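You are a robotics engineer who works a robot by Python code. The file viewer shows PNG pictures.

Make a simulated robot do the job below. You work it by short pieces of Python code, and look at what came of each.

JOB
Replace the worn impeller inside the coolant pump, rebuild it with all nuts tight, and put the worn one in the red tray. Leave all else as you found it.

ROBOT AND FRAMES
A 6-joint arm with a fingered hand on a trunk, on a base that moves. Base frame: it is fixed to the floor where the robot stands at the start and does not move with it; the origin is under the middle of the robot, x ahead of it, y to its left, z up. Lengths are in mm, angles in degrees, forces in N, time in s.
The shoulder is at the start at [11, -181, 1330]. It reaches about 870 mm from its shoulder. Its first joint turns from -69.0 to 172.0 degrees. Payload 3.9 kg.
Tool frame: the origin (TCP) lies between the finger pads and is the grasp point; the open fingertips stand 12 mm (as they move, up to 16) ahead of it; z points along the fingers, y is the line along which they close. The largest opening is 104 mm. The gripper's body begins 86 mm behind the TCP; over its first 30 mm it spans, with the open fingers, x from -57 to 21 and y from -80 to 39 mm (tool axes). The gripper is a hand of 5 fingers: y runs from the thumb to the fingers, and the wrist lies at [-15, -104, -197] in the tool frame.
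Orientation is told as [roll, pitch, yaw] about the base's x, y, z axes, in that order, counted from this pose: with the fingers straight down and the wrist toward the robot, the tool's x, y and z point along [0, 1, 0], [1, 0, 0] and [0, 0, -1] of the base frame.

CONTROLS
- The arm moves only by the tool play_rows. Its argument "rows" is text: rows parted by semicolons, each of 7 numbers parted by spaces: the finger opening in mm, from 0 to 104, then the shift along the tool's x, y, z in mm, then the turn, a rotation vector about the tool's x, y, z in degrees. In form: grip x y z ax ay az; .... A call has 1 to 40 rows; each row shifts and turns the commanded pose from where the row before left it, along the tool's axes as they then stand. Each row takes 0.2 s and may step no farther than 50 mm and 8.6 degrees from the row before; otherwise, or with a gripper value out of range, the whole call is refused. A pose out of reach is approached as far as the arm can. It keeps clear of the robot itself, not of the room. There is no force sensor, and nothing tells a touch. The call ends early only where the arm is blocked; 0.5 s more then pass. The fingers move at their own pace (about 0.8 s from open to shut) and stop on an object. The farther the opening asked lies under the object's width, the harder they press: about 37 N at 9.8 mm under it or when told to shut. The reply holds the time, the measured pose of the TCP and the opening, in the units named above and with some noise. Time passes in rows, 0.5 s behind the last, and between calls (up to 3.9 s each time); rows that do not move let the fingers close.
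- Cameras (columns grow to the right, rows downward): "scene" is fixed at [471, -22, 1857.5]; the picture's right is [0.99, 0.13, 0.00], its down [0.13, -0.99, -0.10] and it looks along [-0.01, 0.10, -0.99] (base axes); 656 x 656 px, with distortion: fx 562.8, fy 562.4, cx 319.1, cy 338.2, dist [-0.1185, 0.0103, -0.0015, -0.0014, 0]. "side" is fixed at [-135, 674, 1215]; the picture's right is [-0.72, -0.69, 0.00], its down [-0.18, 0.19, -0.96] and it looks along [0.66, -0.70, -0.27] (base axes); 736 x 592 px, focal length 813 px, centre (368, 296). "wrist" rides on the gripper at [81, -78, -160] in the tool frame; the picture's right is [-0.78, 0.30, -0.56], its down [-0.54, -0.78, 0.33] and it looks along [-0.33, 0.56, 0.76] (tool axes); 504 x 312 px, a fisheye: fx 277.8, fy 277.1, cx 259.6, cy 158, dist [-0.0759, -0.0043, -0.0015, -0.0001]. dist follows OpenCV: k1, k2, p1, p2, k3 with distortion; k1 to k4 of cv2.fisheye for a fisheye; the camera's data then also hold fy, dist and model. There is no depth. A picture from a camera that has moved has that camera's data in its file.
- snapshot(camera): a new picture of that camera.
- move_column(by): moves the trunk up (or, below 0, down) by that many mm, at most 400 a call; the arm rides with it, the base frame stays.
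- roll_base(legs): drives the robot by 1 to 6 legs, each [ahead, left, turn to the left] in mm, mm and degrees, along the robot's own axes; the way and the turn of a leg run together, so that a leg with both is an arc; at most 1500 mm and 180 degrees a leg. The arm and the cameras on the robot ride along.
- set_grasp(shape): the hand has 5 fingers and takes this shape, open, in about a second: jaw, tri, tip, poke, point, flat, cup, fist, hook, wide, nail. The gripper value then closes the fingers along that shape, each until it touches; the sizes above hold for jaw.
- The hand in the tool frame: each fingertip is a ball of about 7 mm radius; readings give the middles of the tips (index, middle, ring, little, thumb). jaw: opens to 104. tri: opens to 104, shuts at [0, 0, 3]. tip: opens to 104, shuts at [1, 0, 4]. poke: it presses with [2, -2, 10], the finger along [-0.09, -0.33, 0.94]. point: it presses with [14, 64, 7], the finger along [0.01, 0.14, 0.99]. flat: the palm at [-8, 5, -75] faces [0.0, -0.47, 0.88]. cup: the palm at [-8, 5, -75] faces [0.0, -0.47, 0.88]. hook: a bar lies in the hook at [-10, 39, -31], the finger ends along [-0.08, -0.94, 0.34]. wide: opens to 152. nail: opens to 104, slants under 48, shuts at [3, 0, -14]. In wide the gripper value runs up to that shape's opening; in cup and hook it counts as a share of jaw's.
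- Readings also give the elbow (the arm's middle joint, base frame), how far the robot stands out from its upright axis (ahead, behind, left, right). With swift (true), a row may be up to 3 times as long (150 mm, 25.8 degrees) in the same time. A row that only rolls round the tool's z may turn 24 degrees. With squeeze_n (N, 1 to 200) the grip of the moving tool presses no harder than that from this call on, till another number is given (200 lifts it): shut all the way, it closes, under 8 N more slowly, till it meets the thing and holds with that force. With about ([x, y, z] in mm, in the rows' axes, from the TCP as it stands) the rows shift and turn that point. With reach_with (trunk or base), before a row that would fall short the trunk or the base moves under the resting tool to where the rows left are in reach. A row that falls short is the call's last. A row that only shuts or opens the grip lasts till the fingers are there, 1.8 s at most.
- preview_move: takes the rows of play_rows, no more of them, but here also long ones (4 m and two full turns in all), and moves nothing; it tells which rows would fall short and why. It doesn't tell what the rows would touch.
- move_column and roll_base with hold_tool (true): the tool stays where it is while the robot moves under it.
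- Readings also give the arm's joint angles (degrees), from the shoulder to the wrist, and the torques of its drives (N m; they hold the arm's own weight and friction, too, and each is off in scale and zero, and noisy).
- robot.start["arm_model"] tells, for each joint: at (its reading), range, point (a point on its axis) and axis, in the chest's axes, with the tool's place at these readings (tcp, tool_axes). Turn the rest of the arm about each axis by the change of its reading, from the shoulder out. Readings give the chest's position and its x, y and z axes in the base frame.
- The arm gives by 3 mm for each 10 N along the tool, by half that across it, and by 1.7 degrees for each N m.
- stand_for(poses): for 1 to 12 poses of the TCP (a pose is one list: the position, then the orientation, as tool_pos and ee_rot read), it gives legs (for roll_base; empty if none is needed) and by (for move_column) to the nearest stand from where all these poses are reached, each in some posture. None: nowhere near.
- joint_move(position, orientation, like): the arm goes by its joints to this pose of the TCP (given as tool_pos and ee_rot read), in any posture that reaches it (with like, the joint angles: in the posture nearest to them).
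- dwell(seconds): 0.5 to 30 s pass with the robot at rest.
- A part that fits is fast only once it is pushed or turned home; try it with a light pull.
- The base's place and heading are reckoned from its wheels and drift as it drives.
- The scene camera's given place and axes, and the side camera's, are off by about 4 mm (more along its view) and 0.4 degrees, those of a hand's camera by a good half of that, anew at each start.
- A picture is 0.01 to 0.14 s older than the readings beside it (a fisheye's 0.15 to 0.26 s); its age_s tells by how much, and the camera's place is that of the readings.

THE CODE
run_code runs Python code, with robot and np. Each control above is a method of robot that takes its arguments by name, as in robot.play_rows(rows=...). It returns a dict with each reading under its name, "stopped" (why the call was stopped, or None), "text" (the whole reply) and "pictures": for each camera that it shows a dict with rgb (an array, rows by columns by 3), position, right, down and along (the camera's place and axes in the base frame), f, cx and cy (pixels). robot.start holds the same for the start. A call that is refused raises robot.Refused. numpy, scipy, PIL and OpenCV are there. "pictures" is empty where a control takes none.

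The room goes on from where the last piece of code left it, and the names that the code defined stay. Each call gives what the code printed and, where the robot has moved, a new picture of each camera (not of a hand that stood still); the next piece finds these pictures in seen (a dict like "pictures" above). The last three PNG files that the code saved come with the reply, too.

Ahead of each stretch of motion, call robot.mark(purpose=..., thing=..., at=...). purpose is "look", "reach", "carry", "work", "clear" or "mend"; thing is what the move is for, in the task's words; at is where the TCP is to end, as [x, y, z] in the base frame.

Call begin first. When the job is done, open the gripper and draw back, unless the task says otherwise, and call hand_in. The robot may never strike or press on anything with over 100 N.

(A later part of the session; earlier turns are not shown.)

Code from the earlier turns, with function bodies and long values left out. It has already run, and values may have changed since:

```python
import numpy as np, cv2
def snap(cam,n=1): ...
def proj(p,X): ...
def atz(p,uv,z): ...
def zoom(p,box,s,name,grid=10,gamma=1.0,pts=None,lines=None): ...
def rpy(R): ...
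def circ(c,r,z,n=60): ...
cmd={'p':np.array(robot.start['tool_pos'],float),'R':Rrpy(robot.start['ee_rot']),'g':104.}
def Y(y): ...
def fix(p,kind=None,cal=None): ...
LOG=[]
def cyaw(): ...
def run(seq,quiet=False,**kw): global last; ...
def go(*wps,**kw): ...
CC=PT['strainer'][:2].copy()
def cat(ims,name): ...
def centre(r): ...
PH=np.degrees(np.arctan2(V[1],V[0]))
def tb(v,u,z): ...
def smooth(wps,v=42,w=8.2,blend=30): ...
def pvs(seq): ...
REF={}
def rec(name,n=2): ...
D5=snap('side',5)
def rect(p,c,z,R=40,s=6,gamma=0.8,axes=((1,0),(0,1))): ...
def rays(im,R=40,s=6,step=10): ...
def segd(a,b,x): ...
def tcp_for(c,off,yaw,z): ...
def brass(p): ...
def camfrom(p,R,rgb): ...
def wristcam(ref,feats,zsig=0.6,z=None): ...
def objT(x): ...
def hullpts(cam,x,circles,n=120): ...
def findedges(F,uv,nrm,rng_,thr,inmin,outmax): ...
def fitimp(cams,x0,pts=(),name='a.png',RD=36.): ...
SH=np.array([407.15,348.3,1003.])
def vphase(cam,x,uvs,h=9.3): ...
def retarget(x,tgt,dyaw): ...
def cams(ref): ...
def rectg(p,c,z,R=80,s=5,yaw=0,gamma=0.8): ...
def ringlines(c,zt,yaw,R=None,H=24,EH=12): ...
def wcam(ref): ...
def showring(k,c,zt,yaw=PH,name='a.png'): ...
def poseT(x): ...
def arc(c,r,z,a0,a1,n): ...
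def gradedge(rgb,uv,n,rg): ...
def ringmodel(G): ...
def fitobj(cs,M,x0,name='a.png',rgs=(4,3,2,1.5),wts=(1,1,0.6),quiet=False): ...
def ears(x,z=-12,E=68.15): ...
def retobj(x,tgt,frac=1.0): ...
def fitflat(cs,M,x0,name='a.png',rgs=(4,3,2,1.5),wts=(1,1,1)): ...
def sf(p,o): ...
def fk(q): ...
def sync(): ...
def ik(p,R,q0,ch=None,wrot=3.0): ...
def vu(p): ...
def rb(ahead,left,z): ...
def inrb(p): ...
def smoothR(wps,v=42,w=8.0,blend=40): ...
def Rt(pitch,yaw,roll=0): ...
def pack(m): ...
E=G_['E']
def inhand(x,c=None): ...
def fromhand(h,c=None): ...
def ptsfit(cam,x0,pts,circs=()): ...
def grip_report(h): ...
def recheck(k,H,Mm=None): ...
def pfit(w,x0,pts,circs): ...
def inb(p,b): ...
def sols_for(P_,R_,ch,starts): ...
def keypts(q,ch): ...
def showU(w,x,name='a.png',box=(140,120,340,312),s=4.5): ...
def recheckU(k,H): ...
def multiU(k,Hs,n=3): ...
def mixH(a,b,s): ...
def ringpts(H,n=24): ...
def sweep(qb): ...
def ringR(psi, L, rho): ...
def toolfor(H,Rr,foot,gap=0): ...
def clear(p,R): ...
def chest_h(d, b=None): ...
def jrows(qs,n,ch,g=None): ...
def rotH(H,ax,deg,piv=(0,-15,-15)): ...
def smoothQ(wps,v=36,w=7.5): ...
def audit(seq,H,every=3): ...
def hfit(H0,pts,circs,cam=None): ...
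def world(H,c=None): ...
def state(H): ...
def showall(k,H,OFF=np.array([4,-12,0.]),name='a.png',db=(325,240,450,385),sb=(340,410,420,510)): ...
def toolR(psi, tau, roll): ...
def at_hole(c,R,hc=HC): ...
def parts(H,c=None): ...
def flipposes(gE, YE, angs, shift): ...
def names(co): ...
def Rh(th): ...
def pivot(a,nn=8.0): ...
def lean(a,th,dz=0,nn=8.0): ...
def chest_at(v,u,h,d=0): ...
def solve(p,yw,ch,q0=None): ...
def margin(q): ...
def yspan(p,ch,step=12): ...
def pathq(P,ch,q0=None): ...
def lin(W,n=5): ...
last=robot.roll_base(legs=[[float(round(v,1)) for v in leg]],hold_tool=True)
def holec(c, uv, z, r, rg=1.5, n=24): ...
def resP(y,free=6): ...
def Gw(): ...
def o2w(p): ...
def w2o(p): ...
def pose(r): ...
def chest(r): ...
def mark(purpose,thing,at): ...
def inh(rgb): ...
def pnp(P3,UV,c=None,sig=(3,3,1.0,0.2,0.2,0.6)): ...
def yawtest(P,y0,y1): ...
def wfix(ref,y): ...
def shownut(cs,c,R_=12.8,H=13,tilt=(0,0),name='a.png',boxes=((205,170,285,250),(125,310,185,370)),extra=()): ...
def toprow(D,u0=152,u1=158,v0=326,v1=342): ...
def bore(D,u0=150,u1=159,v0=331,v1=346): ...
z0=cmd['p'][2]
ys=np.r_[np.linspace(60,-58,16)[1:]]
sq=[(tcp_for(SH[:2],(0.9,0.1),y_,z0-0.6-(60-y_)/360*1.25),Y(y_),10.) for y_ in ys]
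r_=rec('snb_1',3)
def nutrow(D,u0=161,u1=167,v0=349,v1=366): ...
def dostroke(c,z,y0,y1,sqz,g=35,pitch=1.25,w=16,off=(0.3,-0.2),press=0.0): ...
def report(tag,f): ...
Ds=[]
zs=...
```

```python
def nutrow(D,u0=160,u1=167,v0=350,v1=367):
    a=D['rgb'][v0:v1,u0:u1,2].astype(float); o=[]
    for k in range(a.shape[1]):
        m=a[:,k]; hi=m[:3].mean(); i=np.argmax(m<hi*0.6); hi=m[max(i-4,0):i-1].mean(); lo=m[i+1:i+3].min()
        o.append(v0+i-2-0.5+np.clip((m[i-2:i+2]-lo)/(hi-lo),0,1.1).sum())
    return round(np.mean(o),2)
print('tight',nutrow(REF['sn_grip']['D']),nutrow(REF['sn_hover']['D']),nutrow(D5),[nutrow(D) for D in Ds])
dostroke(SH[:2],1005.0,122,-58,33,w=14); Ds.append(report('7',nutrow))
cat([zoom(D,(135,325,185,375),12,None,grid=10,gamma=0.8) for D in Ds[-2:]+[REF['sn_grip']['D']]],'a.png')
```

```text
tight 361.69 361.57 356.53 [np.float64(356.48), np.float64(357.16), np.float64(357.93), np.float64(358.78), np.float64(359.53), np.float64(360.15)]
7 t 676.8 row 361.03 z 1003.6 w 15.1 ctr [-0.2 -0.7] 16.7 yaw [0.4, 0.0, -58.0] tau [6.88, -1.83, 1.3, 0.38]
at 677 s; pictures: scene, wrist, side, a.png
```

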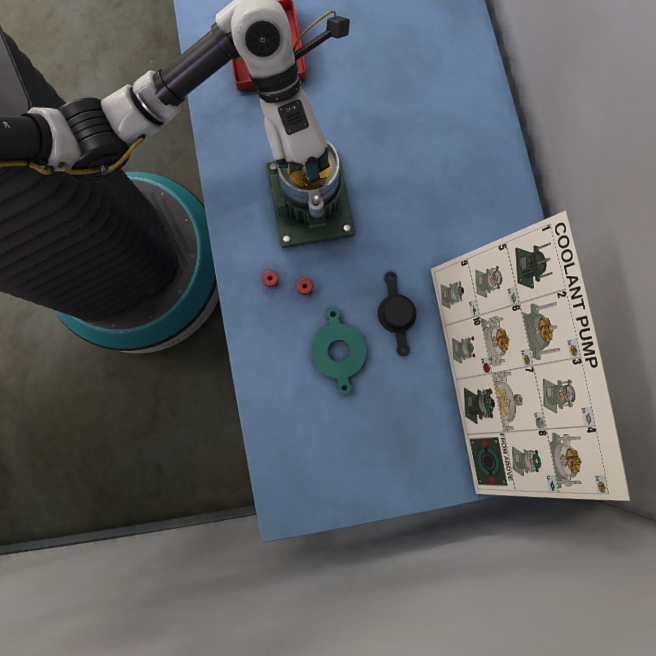

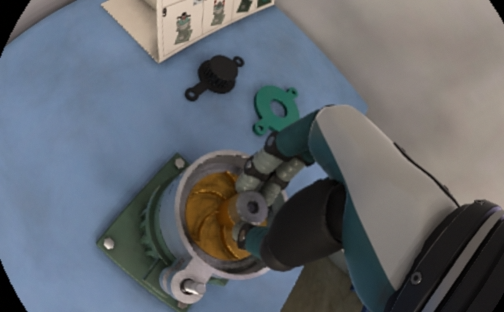

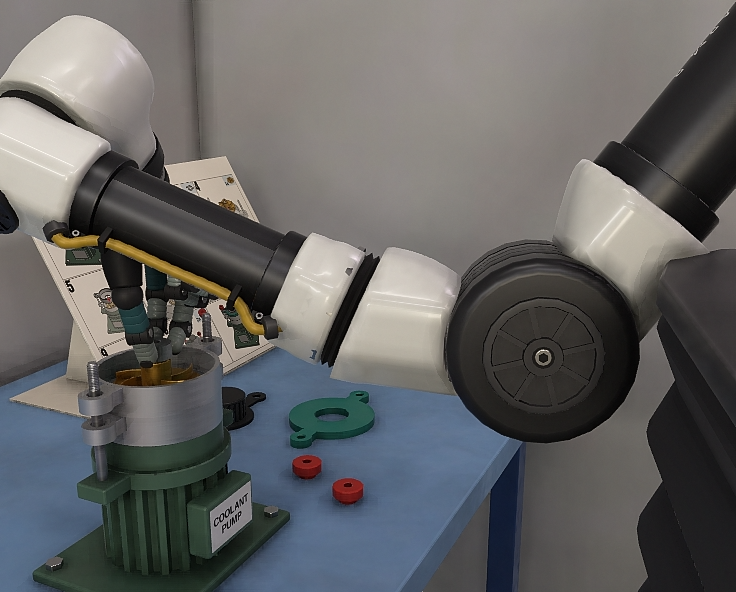

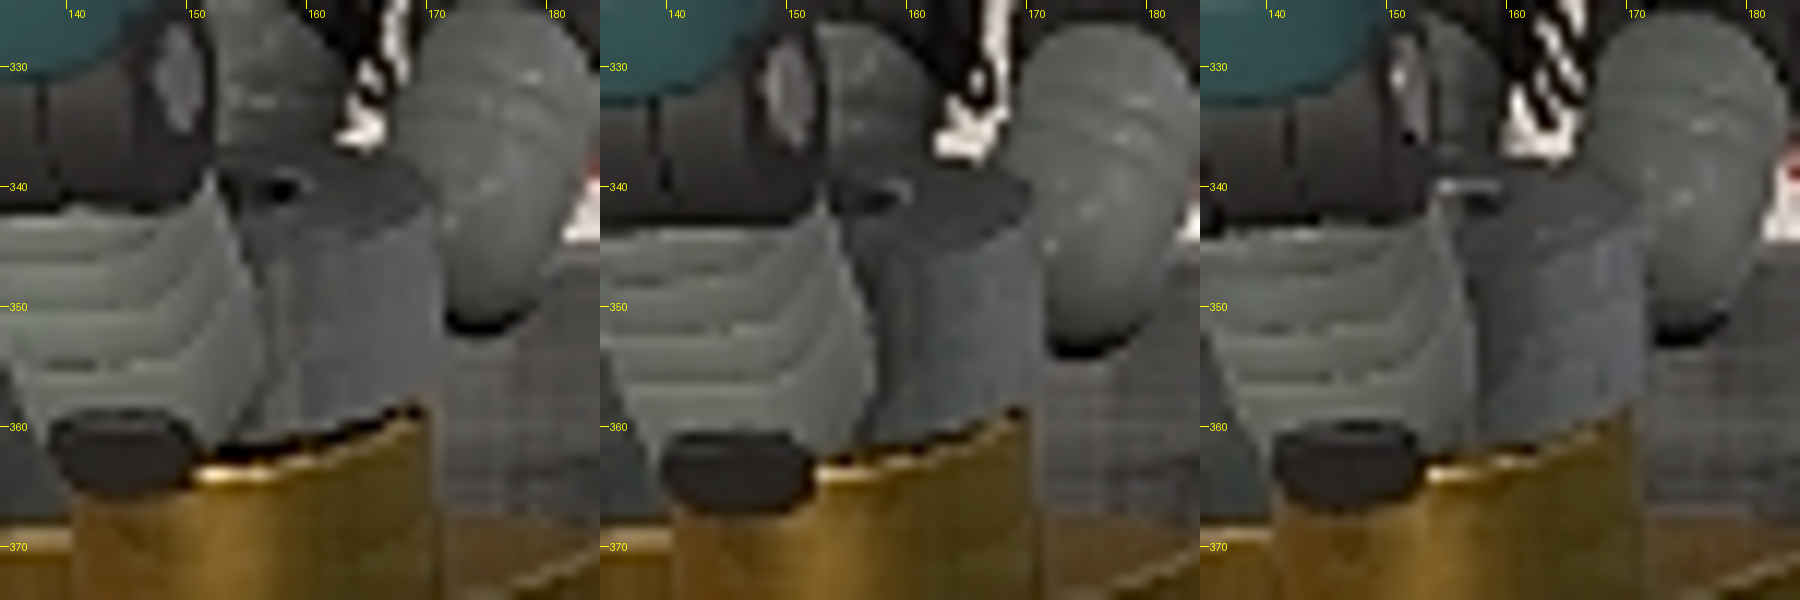

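```python
dostroke(SH[:2],1004.6,122,-58,36,w=13,pitch=0.7); Ds.append(report('8',nutrow)); print(last['fingertips']); r_=rec('snb_8',3)
cat([zoom(D,(135,325,185,375),12,None,grid=10,gamma=0.8) for D in [Ds[-2],r_['D'],REF['sn_grip']['D']]],'a.png')
cat([zoom(REF[k]['W'],(205,170,285,250),9,None,grid=10) for k in ('snb_8','sn_grip')],'b.png')
```

```text
8 t 684.4 row 360.45 z 1003.7 w 16.9 ctr [ 0.  -0.2] 17.1 yaw [0.4, -0.2, -57.8] tau [6.86, -1.71, 1.14, 0.39]
[[9.1, 14.3, 3.7], [-8.0, 14.9, 3.1], [-25.4, -4.8, -65.7], [-37.2, -5.0, -69.3], [-6.8, -15.9, 1.8]]
at 684 s; pictures: scene, wrist, side, a.png, b.png
```

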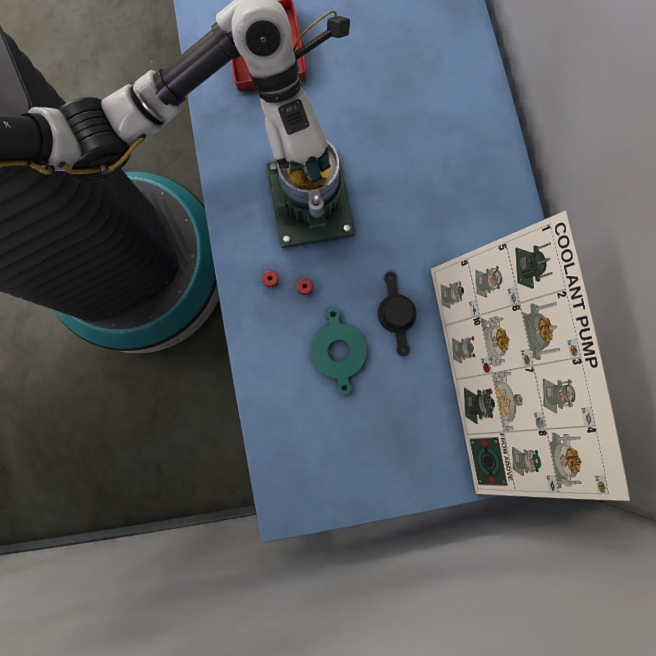

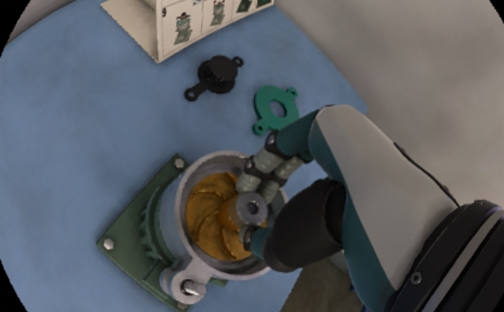

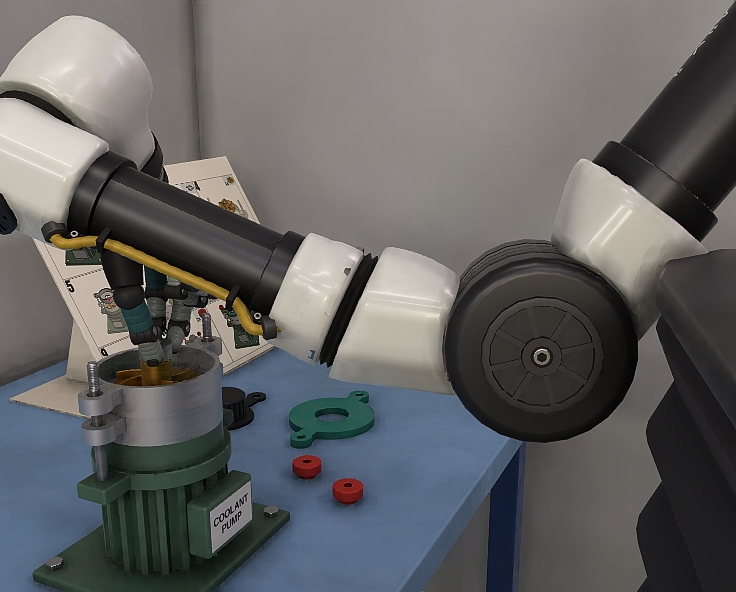

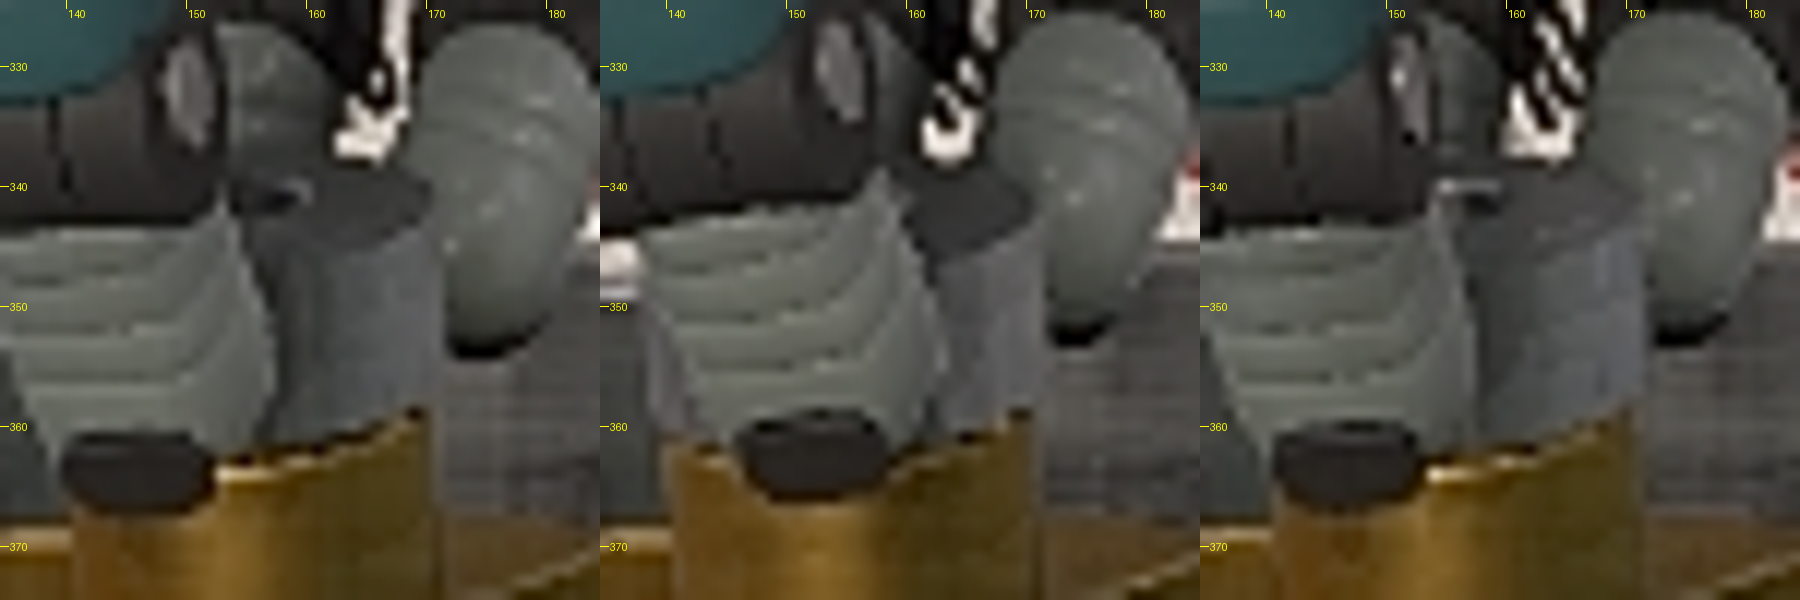

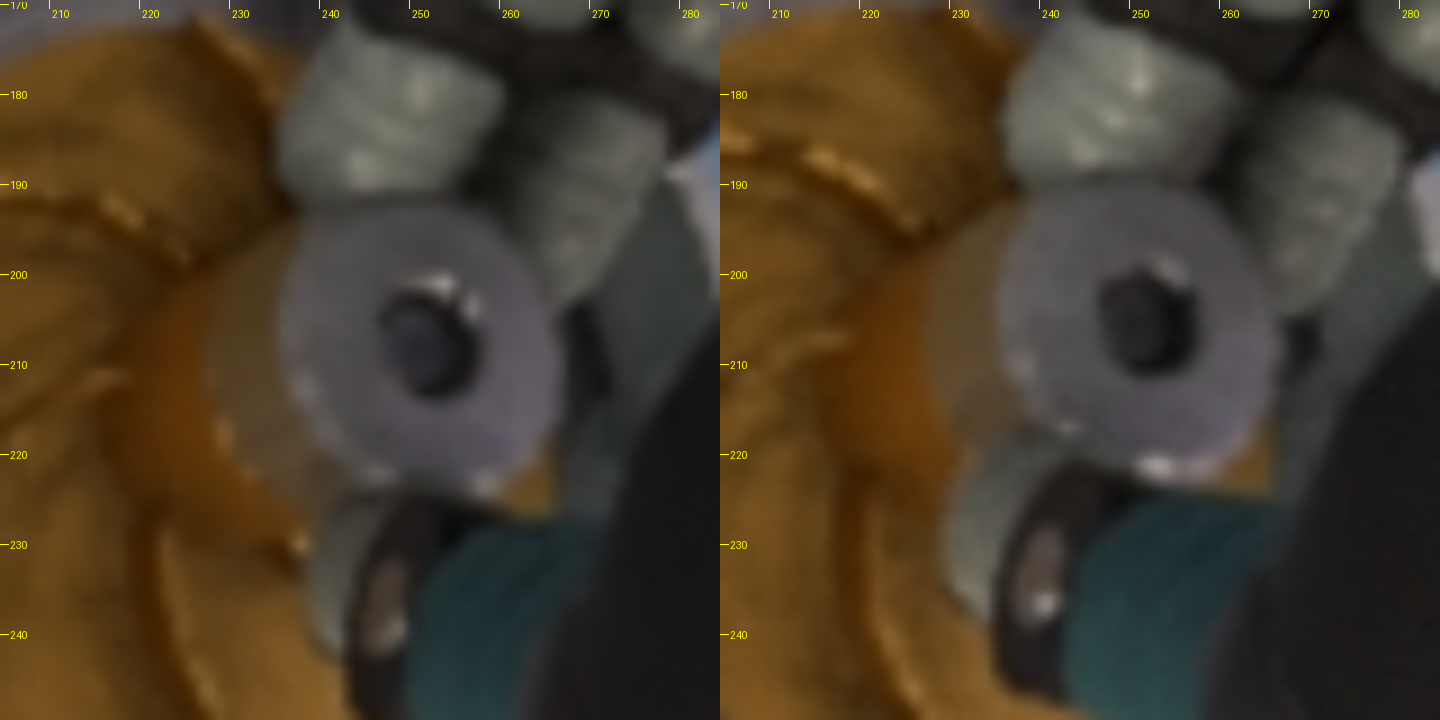

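```python
go((None,None,37),(None,cyaw()+8),(None,PH+8,None,None,19.2),(None,))
r_=rec('snb_chk',4); print(last['fingertips'])
cat([zoom(D,(135,328,180,372),14,None,grid=10,gamma=0.8) for D in [r_['D'],REF['sn_hover']['D'],REF['cov_left']['D']]],'a.png')
for nm,D in (('now',r_['D']),('hover',REF['sn_hover']['D']),('covleft',REF['cov_left']['D']),('s7',Ds[-2]),('s6',Ds[-3])):
    a=D['rgb'].astype(float); print(nm,'top',np.round(a[334:342,161:165].mean((1,2))).astype(int),'botB',np.round(a[357:366,163:167,2].mean(1)).astype(int),'botR',np.round(a[357:366,163:167,0].mean(1)).astype(int),nutrow(D),nutrow(D,148,158))
```

```text
t 687.1 pos [ 407.2   347.09 1004.  ] err [-0.28 -1.06 -0.25] rot [-0.1, -0.3, 26.5] rerr [ 0.04 -0.31 -0.53] w 36.0 chestz 1352.4 stop None
[[8.0, 24.9, 4.0], [-8.7, 25.6, 3.9], [-24.9, -6.9, -54.9], [-35.7, -7.7, -61.8], [0.1, -26.5, 2.9]]
now top [101 100 179 175  80  87  88  87] botB [42 42 42 38 24 25 13  8 11] botR [40 40 41 44 45 61 55 50 51] 361.96 363.5
hover top [ 99  96 176 174  50  57  69  68] botB [62 62 61 52 28 33 10  9 10] botR [61 62 64 64 56 74 54 50 50] 361.57 362.97
covleft top [101  99 178 171  88  95  97  96] botB [65 66 66 62 20 28 18 11 13] botR [64 65 67 70 38 66 64 57 58] 361.56 362.99
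s7 top [ 50  41 115 104  26  35  34  36] botB [58 58 58 44  8 33 11 10 12] botR [56 57 60 56 32 74 55 52 53] 361.03 360.1
s6 top [ 53  42 107  27  34  34  39  40] botB [63 64 65  6 17 35 10 10 11] botR [63 65 70 14 44 79 56 53 53] 360.15 360.37
at 687 s; pictures: scene, wrist, side, a.png
```

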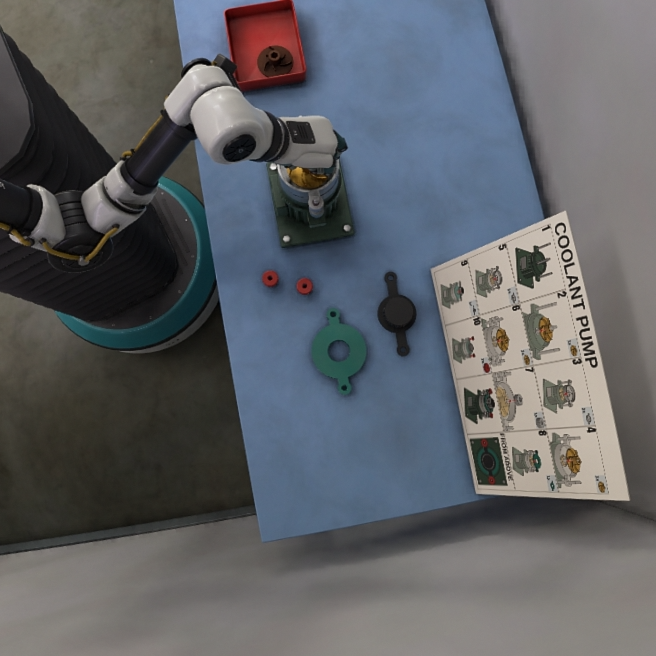

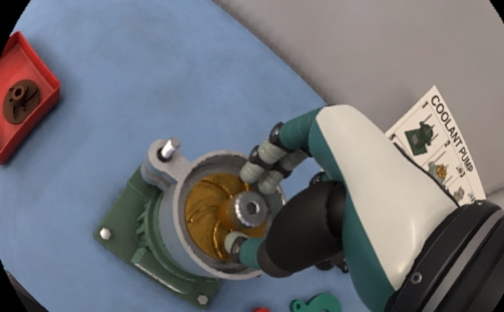

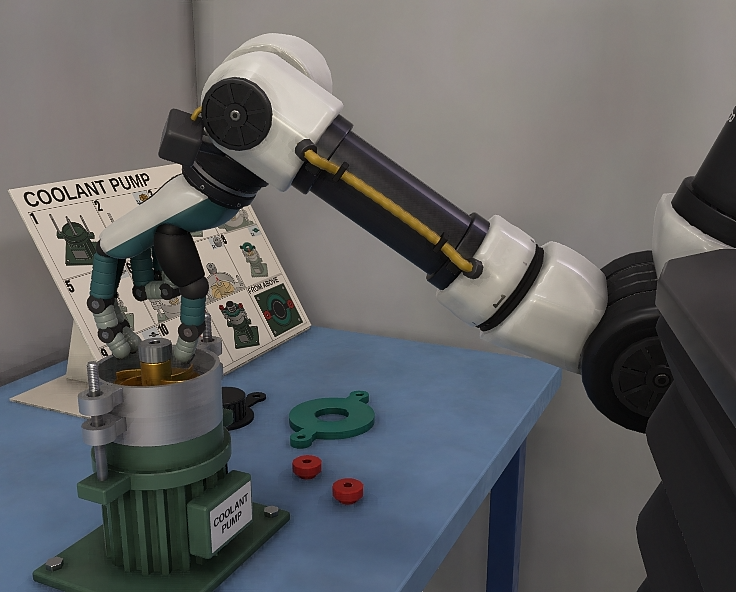

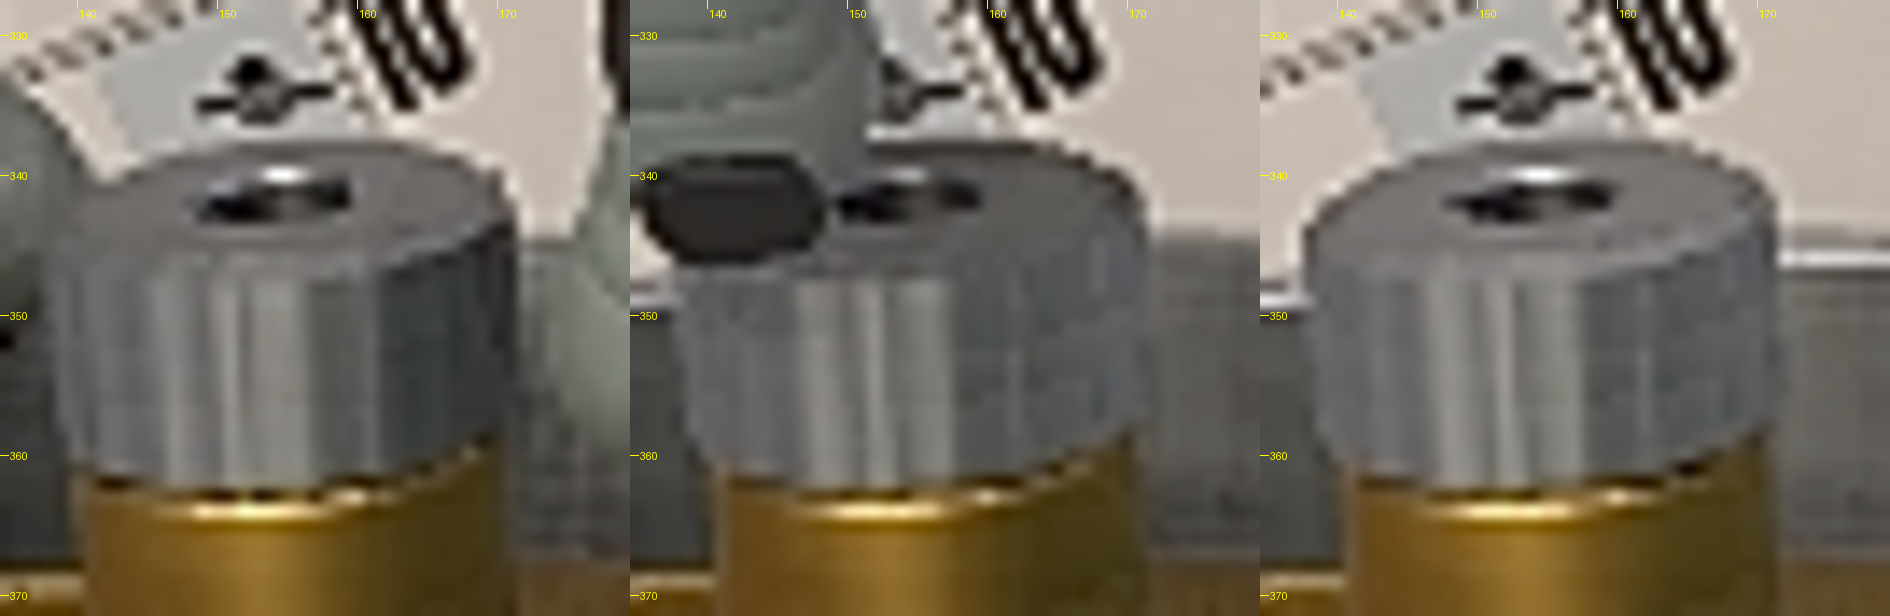

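```python
mark('work','shaft nut',cmd['p'])
go((None,None,10),(None,-30,None,None,8),squeeze_n=37); print(last['fingertips'],last['joint torques'])
mark('clear','shaft nut',[*CC,1040])
go((None,None,40),(cmd['p']+[0,0,14],-24,None,14),([*CC,1036],-12,50,20),quiet=False)
r_=rec('snb_chk2',4)
cat([zoom(D,(135,328,180,372),14,None,grid=10,gamma=0.8) for D in [r_['D'],REF['snb_chk']['D'],REF['cov_left']['D']]],'a.png')
print(nutrow(r_['D']),nutrow(r_['D'],148,158))
```

```text
t 689.9 pos [ 407.49  346.59 1002.5 ] err [ 0.01 -1.57 -1.75] rot [0.0, 0.0, -29.5] rerr [0.   0.   0.05] w 16.6 chestz 1350.2 stop None
[[7.6, 14.1, 3.2], [-9.6, 13.9, 3.2], [-24.6, -4.2, -65.5], [-37.4, -6.6, -69.8], [-7.0, -15.9, 2.0]] [16.49, 0.44, 0.22, 7.43, -1.52, 1.46, 0.49]
t 692.0 pos [ 407.11  348.39 1036.4 ] err [0.02 0.2  0.4 ] rot [0.1, 0.0, -11.8] rerr [ 0.1  -0.02 -0.25] w 48.9 chestz 1350.3 stop None
361.72 363.53
at 692 s; pictures: scene, wrist, side, a.png
```

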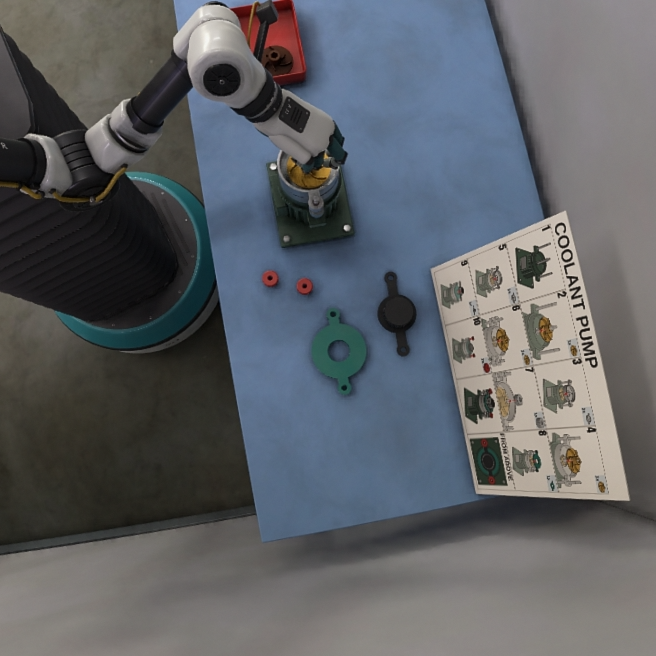

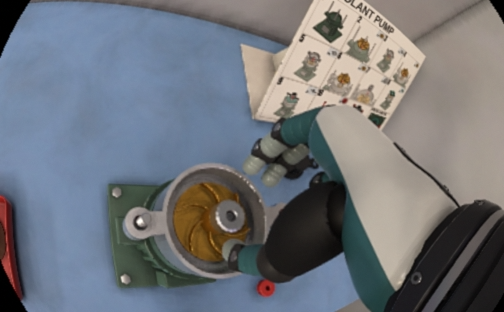

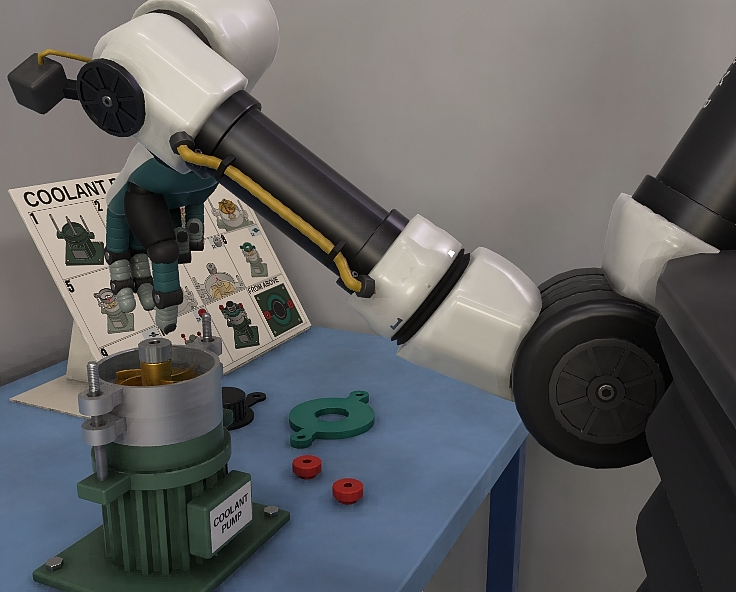

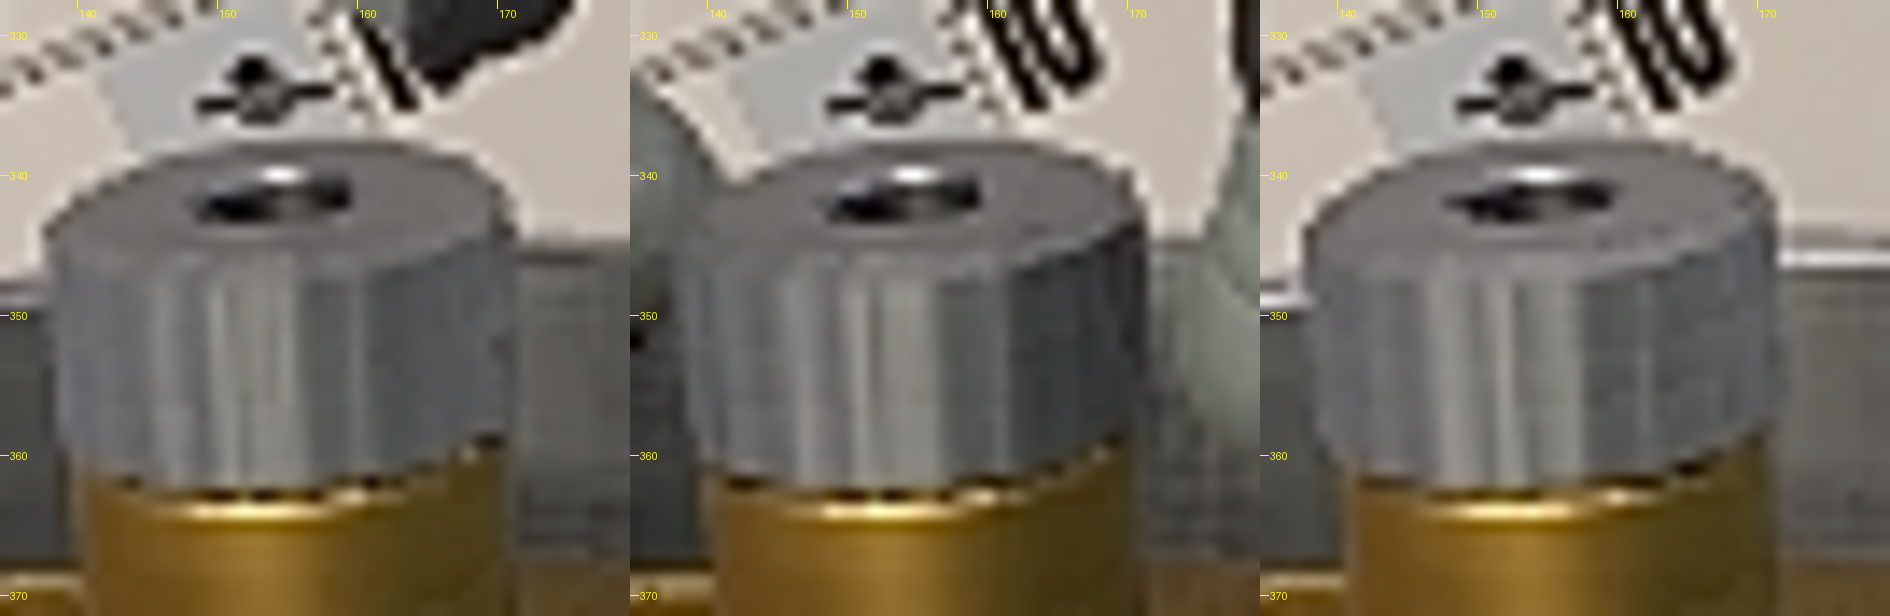

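```python
for k in ['cov_hover','cov_grip','cov_10','cov_up','cov_up2','cov_hover2','cov_set','cov_left']:
    r=REF[k]['r']; c=REF[k]['cmd']; print(k,r['time'],np.round(c['p'],1),np.round(rpy(c['R']),1),c['g'],r['tool_pos'],r['width'],[r['fingertips'][i] for i in (0,1,4)],r['joint torques'][3:])
cat([zoom(REF[k]['W'],(140,120,310,300),3.5,None,grid=10) for k in ('cov_grip','cov_up','cov_hover2')],'a.png')
ims=[]
for k in ('cov_grip','cov_up2','cov_hover2','cov_set'):
    D_=fix(REF[k]['D']); u=proj(D_,REF[k]['cmd']['p']).ravel().astype(int); hw=90 if k in('cov_grip','cov_up2') else 62
    ims.append(zoom(D_,(u[0]-hw,u[1]-int(hw*0.8),u[0]+hw,u[1]+int(hw*0.6)),480/2/hw,None,grid=0,gamma=0.8))
cat(ims,'b.png')
for i,(c,r) in enumerate(LOG):
    if 440<r['time']<460: print(i,r['time'],np.round(c['p'],1),np.round(rpy(c['R']),1),c['g'],r['tool_pos'],r['width'],r['joint angles'])
```

```text
cov_hover 168.6 [ 407.1  348.2 1012. ] [ 0.   0.  18.6] 104.0 [407.1, 348.0, 1013.7] 97.7 [[8.9, 58.1, 3.7], [-7.9, 59.1, 4.2], [0.0, -59.7, 0.7]] [6.97, -0.97, 0.57, 0.02]
cov_grip 176.6 [407.4 348.6 994.7] [ 0.   0.  18.6] 80.0 [407.3, 347.7, 996.7] 92.7 [[8.9, 53.4, 3.8], [-8.7, 53.0, 4.5], [-0.9, -53.7, 3.2]] [6.2, -0.88, 0.74, 0.09]
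cov_10 177.6 [ 407.4  348.6 1004.7] [ 0.   0.  18.6] 80.0 [406.9, 347.8, 1004.0] 92.6 [[8.9, 53.4, 3.8], [-8.7, 53.0, 4.5], [0.4, -54.4, 2.9]] [7.13, -1.3, 1.08, 0.15]
cov_up 178.9 [ 407.4  348.6 1025.7] [ 0.   0.  18.6] 80.0 [406.8, 346.9, 1025.0] 92.4 [[9.8, 54.1, 3.4], [-8.7, 53.0, 4.5], [0.4, -54.4, 2.9]] [6.93, -1.71, 1.22, 0.25]
cov_up2 180.5 [ 407.3  348.9 1040.7] [ 0.   0.  18.6] 80.0 [408.0, 349.7, 1041.5] 94.3 [[7.8, 54.6, 4.0], [-9.1, 53.2, 4.8], [0.6, -53.1, 3.5]] [7.04, -0.97, 0.87, 0.11]
cov_hover2 184.7 [501.1  68.6 842. ] [ 0.   0.  18.6] 80.0 [501.3, 67.8, 843.4] 93.7 [[9.3, 53.6, 3.6], [-7.8, 52.8, 3.9], [0.0, -53.7, 2.8]] [3.85, -1.0, 0.82, 0.08]
cov_set 185.6 [501.1  68.6 829.4] [ 0.   0.  18.6] 80.0 [501.2, 68.2, 831.7] 93.6 [[9.3, 53.6, 3.6], [-8.1, 53.3, 4.9], [0.0, -53.7, 2.8]] [3.42, -0.84, 0.72, 0.06]
cov_left 190.4 [501.1  68.6 851.4] [ 0.   0.  18.6] 104.0 [500.6, 68.1, 852.3] 101.3 [[8.7, 56.9, 3.2], [-8.2, 57.7, 3.7], [-0.3, -58.9, 1.4]] [2.93, -0.77, 0.58, 0.04]
141 442.8 [588.3 -49.8 863.7] [ 0.  0. -8.] 104.0 [587.1, -51.0, 863.4] 99.0 [3.2, 53.7, 0.0, 52.7, 42.1, -36.6, 25.0]
142 443.9 [604.2 -17.9 863.7] [ 0.   0.  -3.4] 104.0 [603.3, -19.4, 865.5] 99.0 [10.5, 50.7, 0.0, 49.7, 41.5, -38.7, 16.8]
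143 446.1 [604.3 -18.6 841.5] [ 0.  0. -3.] 80.0 [602.7, -20.3, 843.9] 96.4 [15.8, 48.0, 0.0, 41.3, 42.8, -35.4, 9.3]
144 447.0 [604.3 -18.6 865.5] [ 0.  0. -3.] 80.0 [601.7, -18.5, 866.2] 96.4 [9.7, 51.2, 0.0, 50.6, 42.2, -38.8, 16.8]
145 451.1 [ 406.9  348.  1029. ] [ 0.   0.  18.6] 80.0 [405.1, 346.8, 1030.1] 80.8 [9.2, 14.2, 0.0, 121.9, 0.9, -96.4, 22.3]
146 454.0 [ 403.  346. 1056.] [ 0.   0.  18.6] 50.0 [401.6, 344.9, 1058.5] 49.4 [11.9, 14.9, 0.0, 124.9, 1.9, -101.9, 22.3]
at 692 s; pictures: a.png, b.png
```

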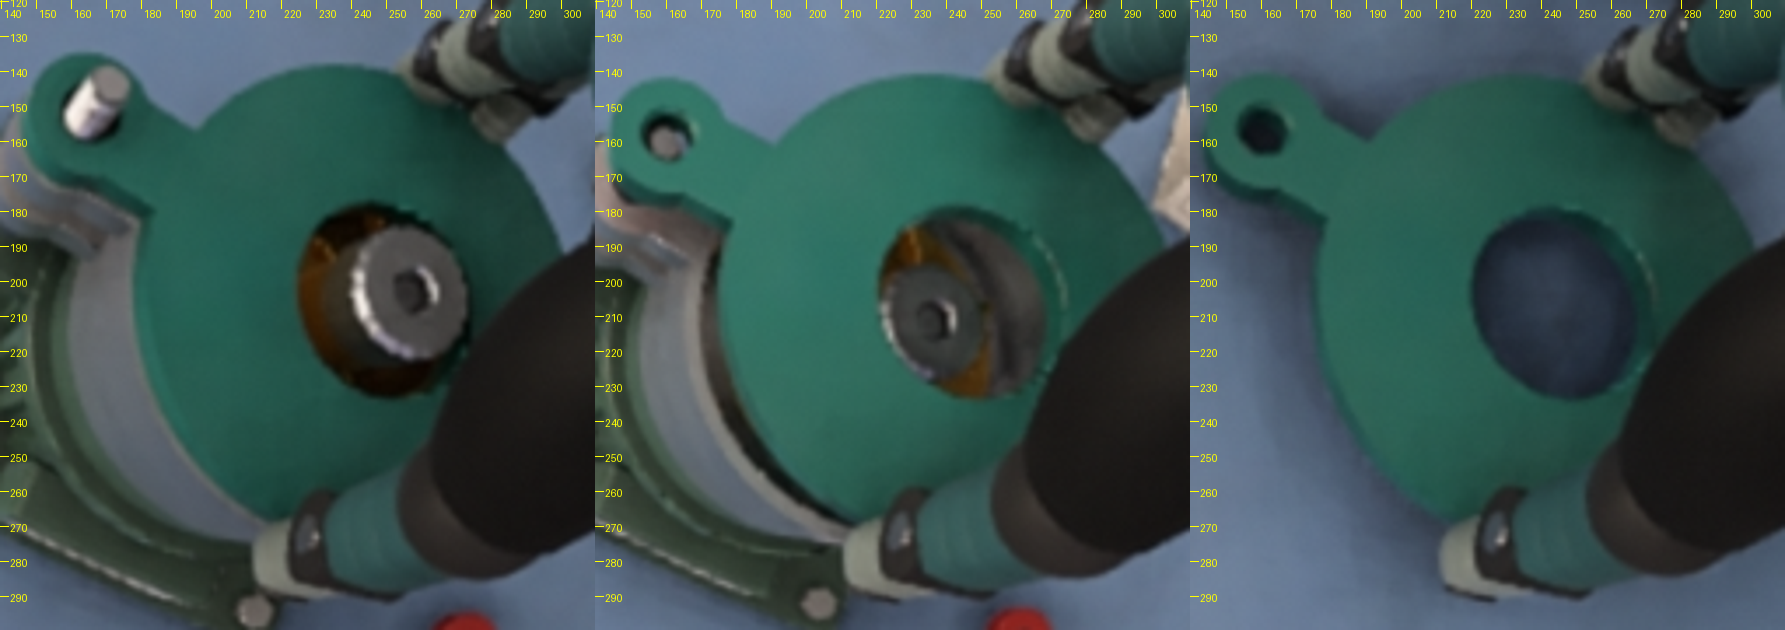

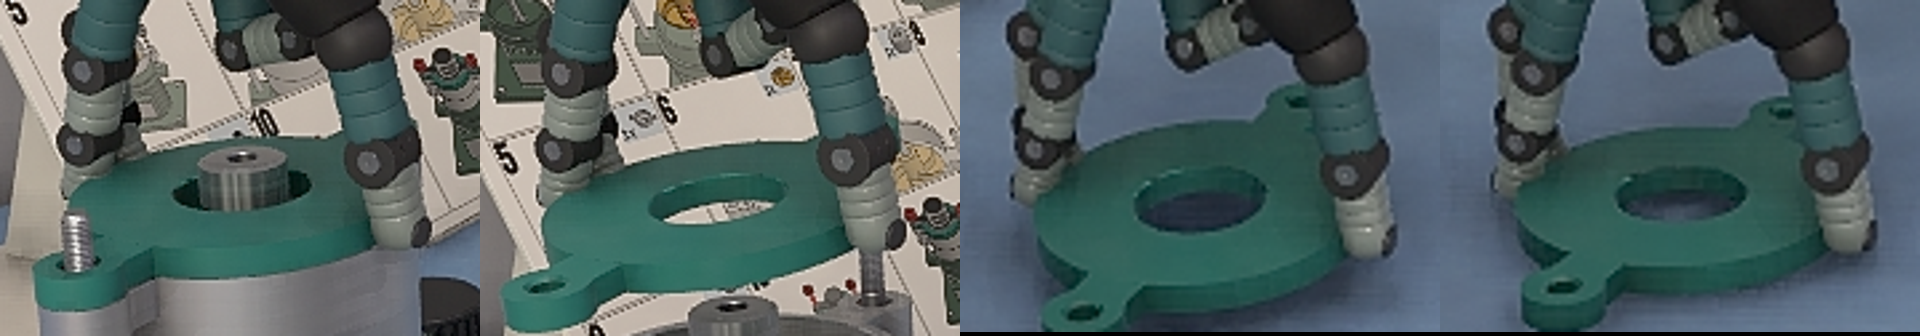

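```python
CV=np.array([500.0,68.0]); mark('reach','cover',[*CV,831])
sq=smooth([(tb(15,140,1045),3,75),(tb(5,285,950),15,104),((*CV,852),16.5,104)],v=42,blend=40); sq+=[sq[-1]]
print([vu(p).astype(int).tolist() for p,R,g in sq])
if pvs(sq):
    run(sq,squeeze_n=25); r_=rec('covb_hover',2); wc=wcam(r_); print(last['fingertips'])
    u=proj(wc,np.array([[*CV,828.5],[480.5,133.4,828.5]])); print(u)
    zoom(r_['W'],(120,120,320,312),5,'a.png',grid=10,pts=u)
```

```text
[[2, 20, 1037], [6, 60, 1040], [11, 101, 1042], [13, 141, 1038], [12, 177, 1021], [10, 211, 999], [8, 245, 976], [5, 275, 950], [3, 289, 912], [0, 293, 872], [-1, 295, 852], [-1, 295, 852]]
12 every row is in reach
t 694.6 pos [499.1   66.76 853.2 ] err [-0.9  -1.24  1.2 ] rot [0.2, -0.1, 16.3] rerr [ 0.22 -0.04 -0.65] w 102.5 chestz 1350.0 stop None
[[8.9, 58.0, 3.4], [-9.0, 59.1, 4.6], [-25.3, -6.9, -55.1], [-36.1, -7.7, -61.4], [0.0, -60.0, 2.0]]
[[233.39 212.55]
 [156.35 165.43]]
at 695 s; pictures: scene, wrist, side, a.png
```

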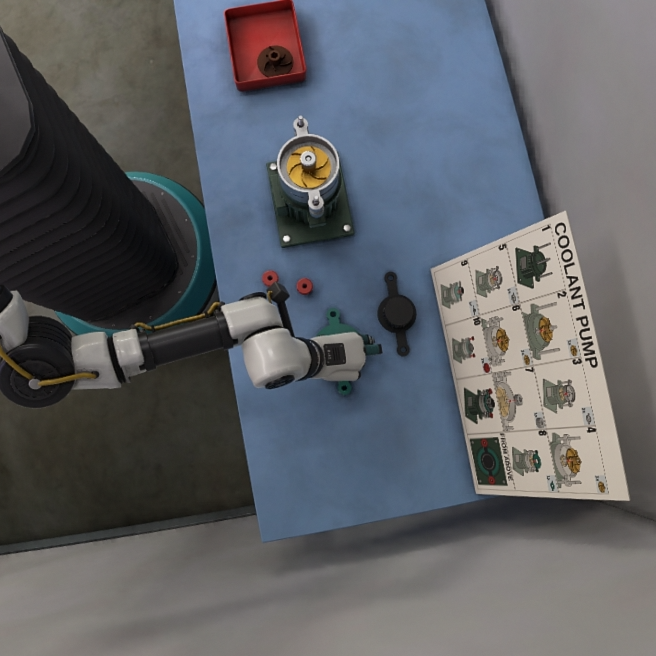

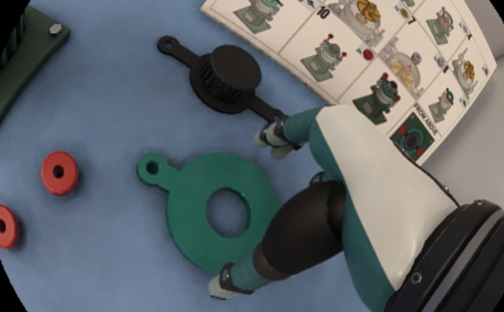

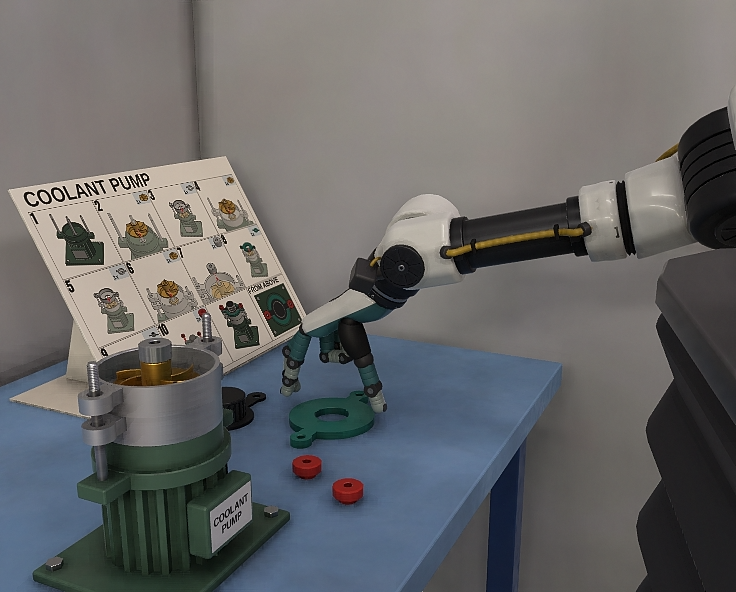

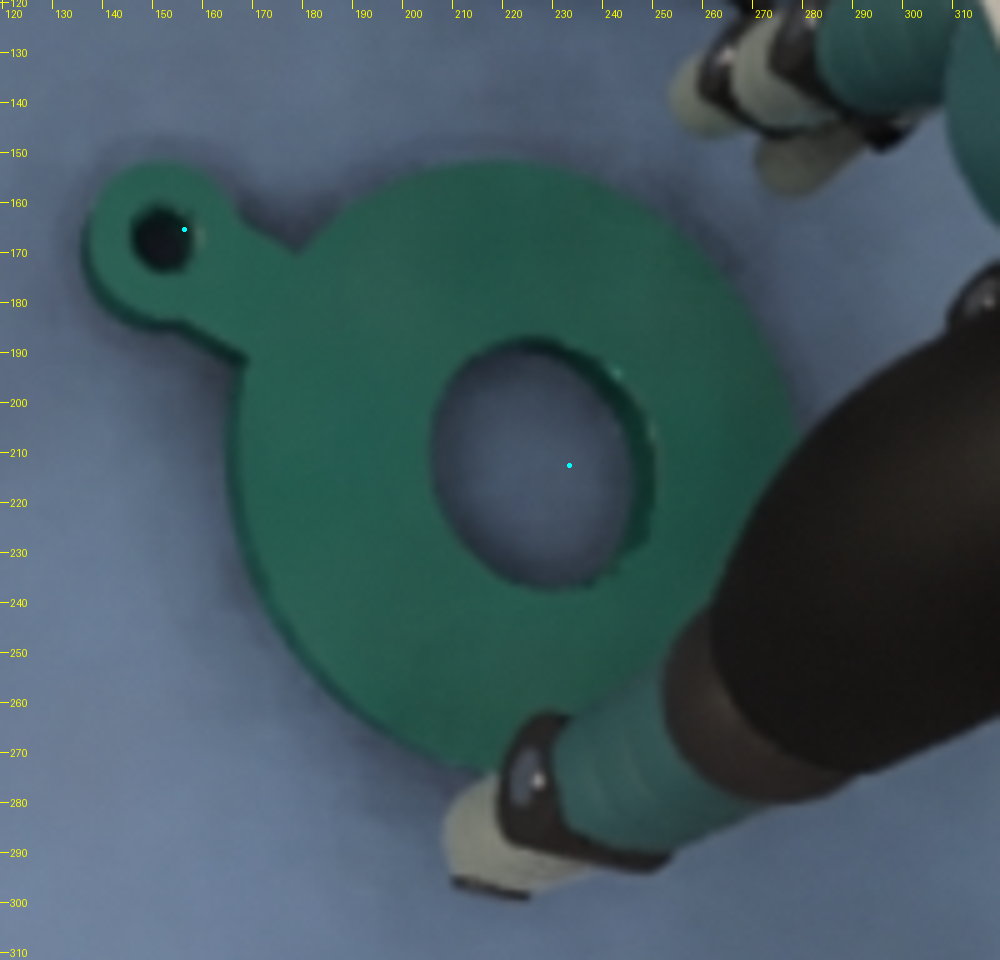

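```python
def covmodel():
    Ro,Re,H,Rh_,rh=49.5,11.3,9.,20.,5.2
    side=[arc((0,0),Ro,0,-75,0,12),arc((0,0),Ro,-H,110,170,12),arc((0,0),Rh_,0,0,340,16),arc((0,E),Re,-H,45,150,10),arc((0,E),Re,0,-10,10,3),arc((0,E),rh,0,0,320,8)]
    side+=[(np.array([[Re*np.cos(np.radians(26)),E+Re*np.sin(np.radians(26)),z] for z in np.linspace(-2,-H+2,4)]),np.tile([0,0,1.],(4,1)))]
    scene=[arc((0,-E),Re,0,150,390,16),arc((0,0),Ro,0,205,250,8),arc((0,0),Ro,0,290,335,8),arc((0,-E),rh,0,0,315,8)]
    wrist=[arc((0,E),Re,0,-50,60,10),arc((0,E),rh,0,0,330,12),arc((0,0),Ro,0,15,68,10),arc((0,0),Ro,0,-50,-22,5),arc((0,0),Rh_,0,-90,200,18),arc((0,0),Ro,-H,105,160,10)]
    return [(np.vstack([a[0] for a in m]),np.vstack([a[1] for a in m])) for m in (side,scene,wrist)]
MC=covmodel()
c0=atz(wc,(228.2,212.3),828.5); e0=atz(wc,(152.2,167.3),828.5); yw_=np.degrees(np.arctan2(-(e0-c0)[0],(e0-c0)[1])); print(c0,e0,np.linalg.norm(e0-c0),yw_)
xc=fitflat([wc],[MC[2]],[c0[0],c0[1],828.5,0,0,yw_-PH],name='a.png',rgs=(1.5,1.2,1.0))
for z in (826.5,830.5):
    c0=atz(wc,(228.2,212.3),z); fitflat([wc],[MC[2]],[c0[0],c0[1],z,0,0,yw_-PH],name=None,rgs=(1.5,1.2,1.0))
Dx=fix(r_['D']); F=cmd['p']+np.array(last['fingertips'])[[0,1,4]]@cmd['R'].T
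ang=np.linspace(0,2*np.pi,30); 
zoom(Dx,(270,365,400,455),10,'b.png',grid=10,gamma=0.8,lines=[proj(Dx,f+7*(np.outer(np.cos(ang),Dx['right'])+np.outer(np.sin(ang),Dx['down']))) for f in F]+[proj(Dx,circ((500.3,67.9),49.5,828.5))])
```

```text
[496.95  71.31 828.5 ] [477.09 134.41 828.5 ] 66.15416679506339 17.469028594837948
flat [497.46  70.15 828.5    0.     0.    -1.04] yaw 17.54 n [47] rms 1.09
flat [498.8   69.99 826.5    0.     0.    -1.06] yaw 17.52 n [57] rms 0.83
flat [495.44  70.92 830.5    0.     0.    -1.5 ] yaw 17.07 n [31] rms 0.89
at 695 s; pictures: a.png, b.png
```

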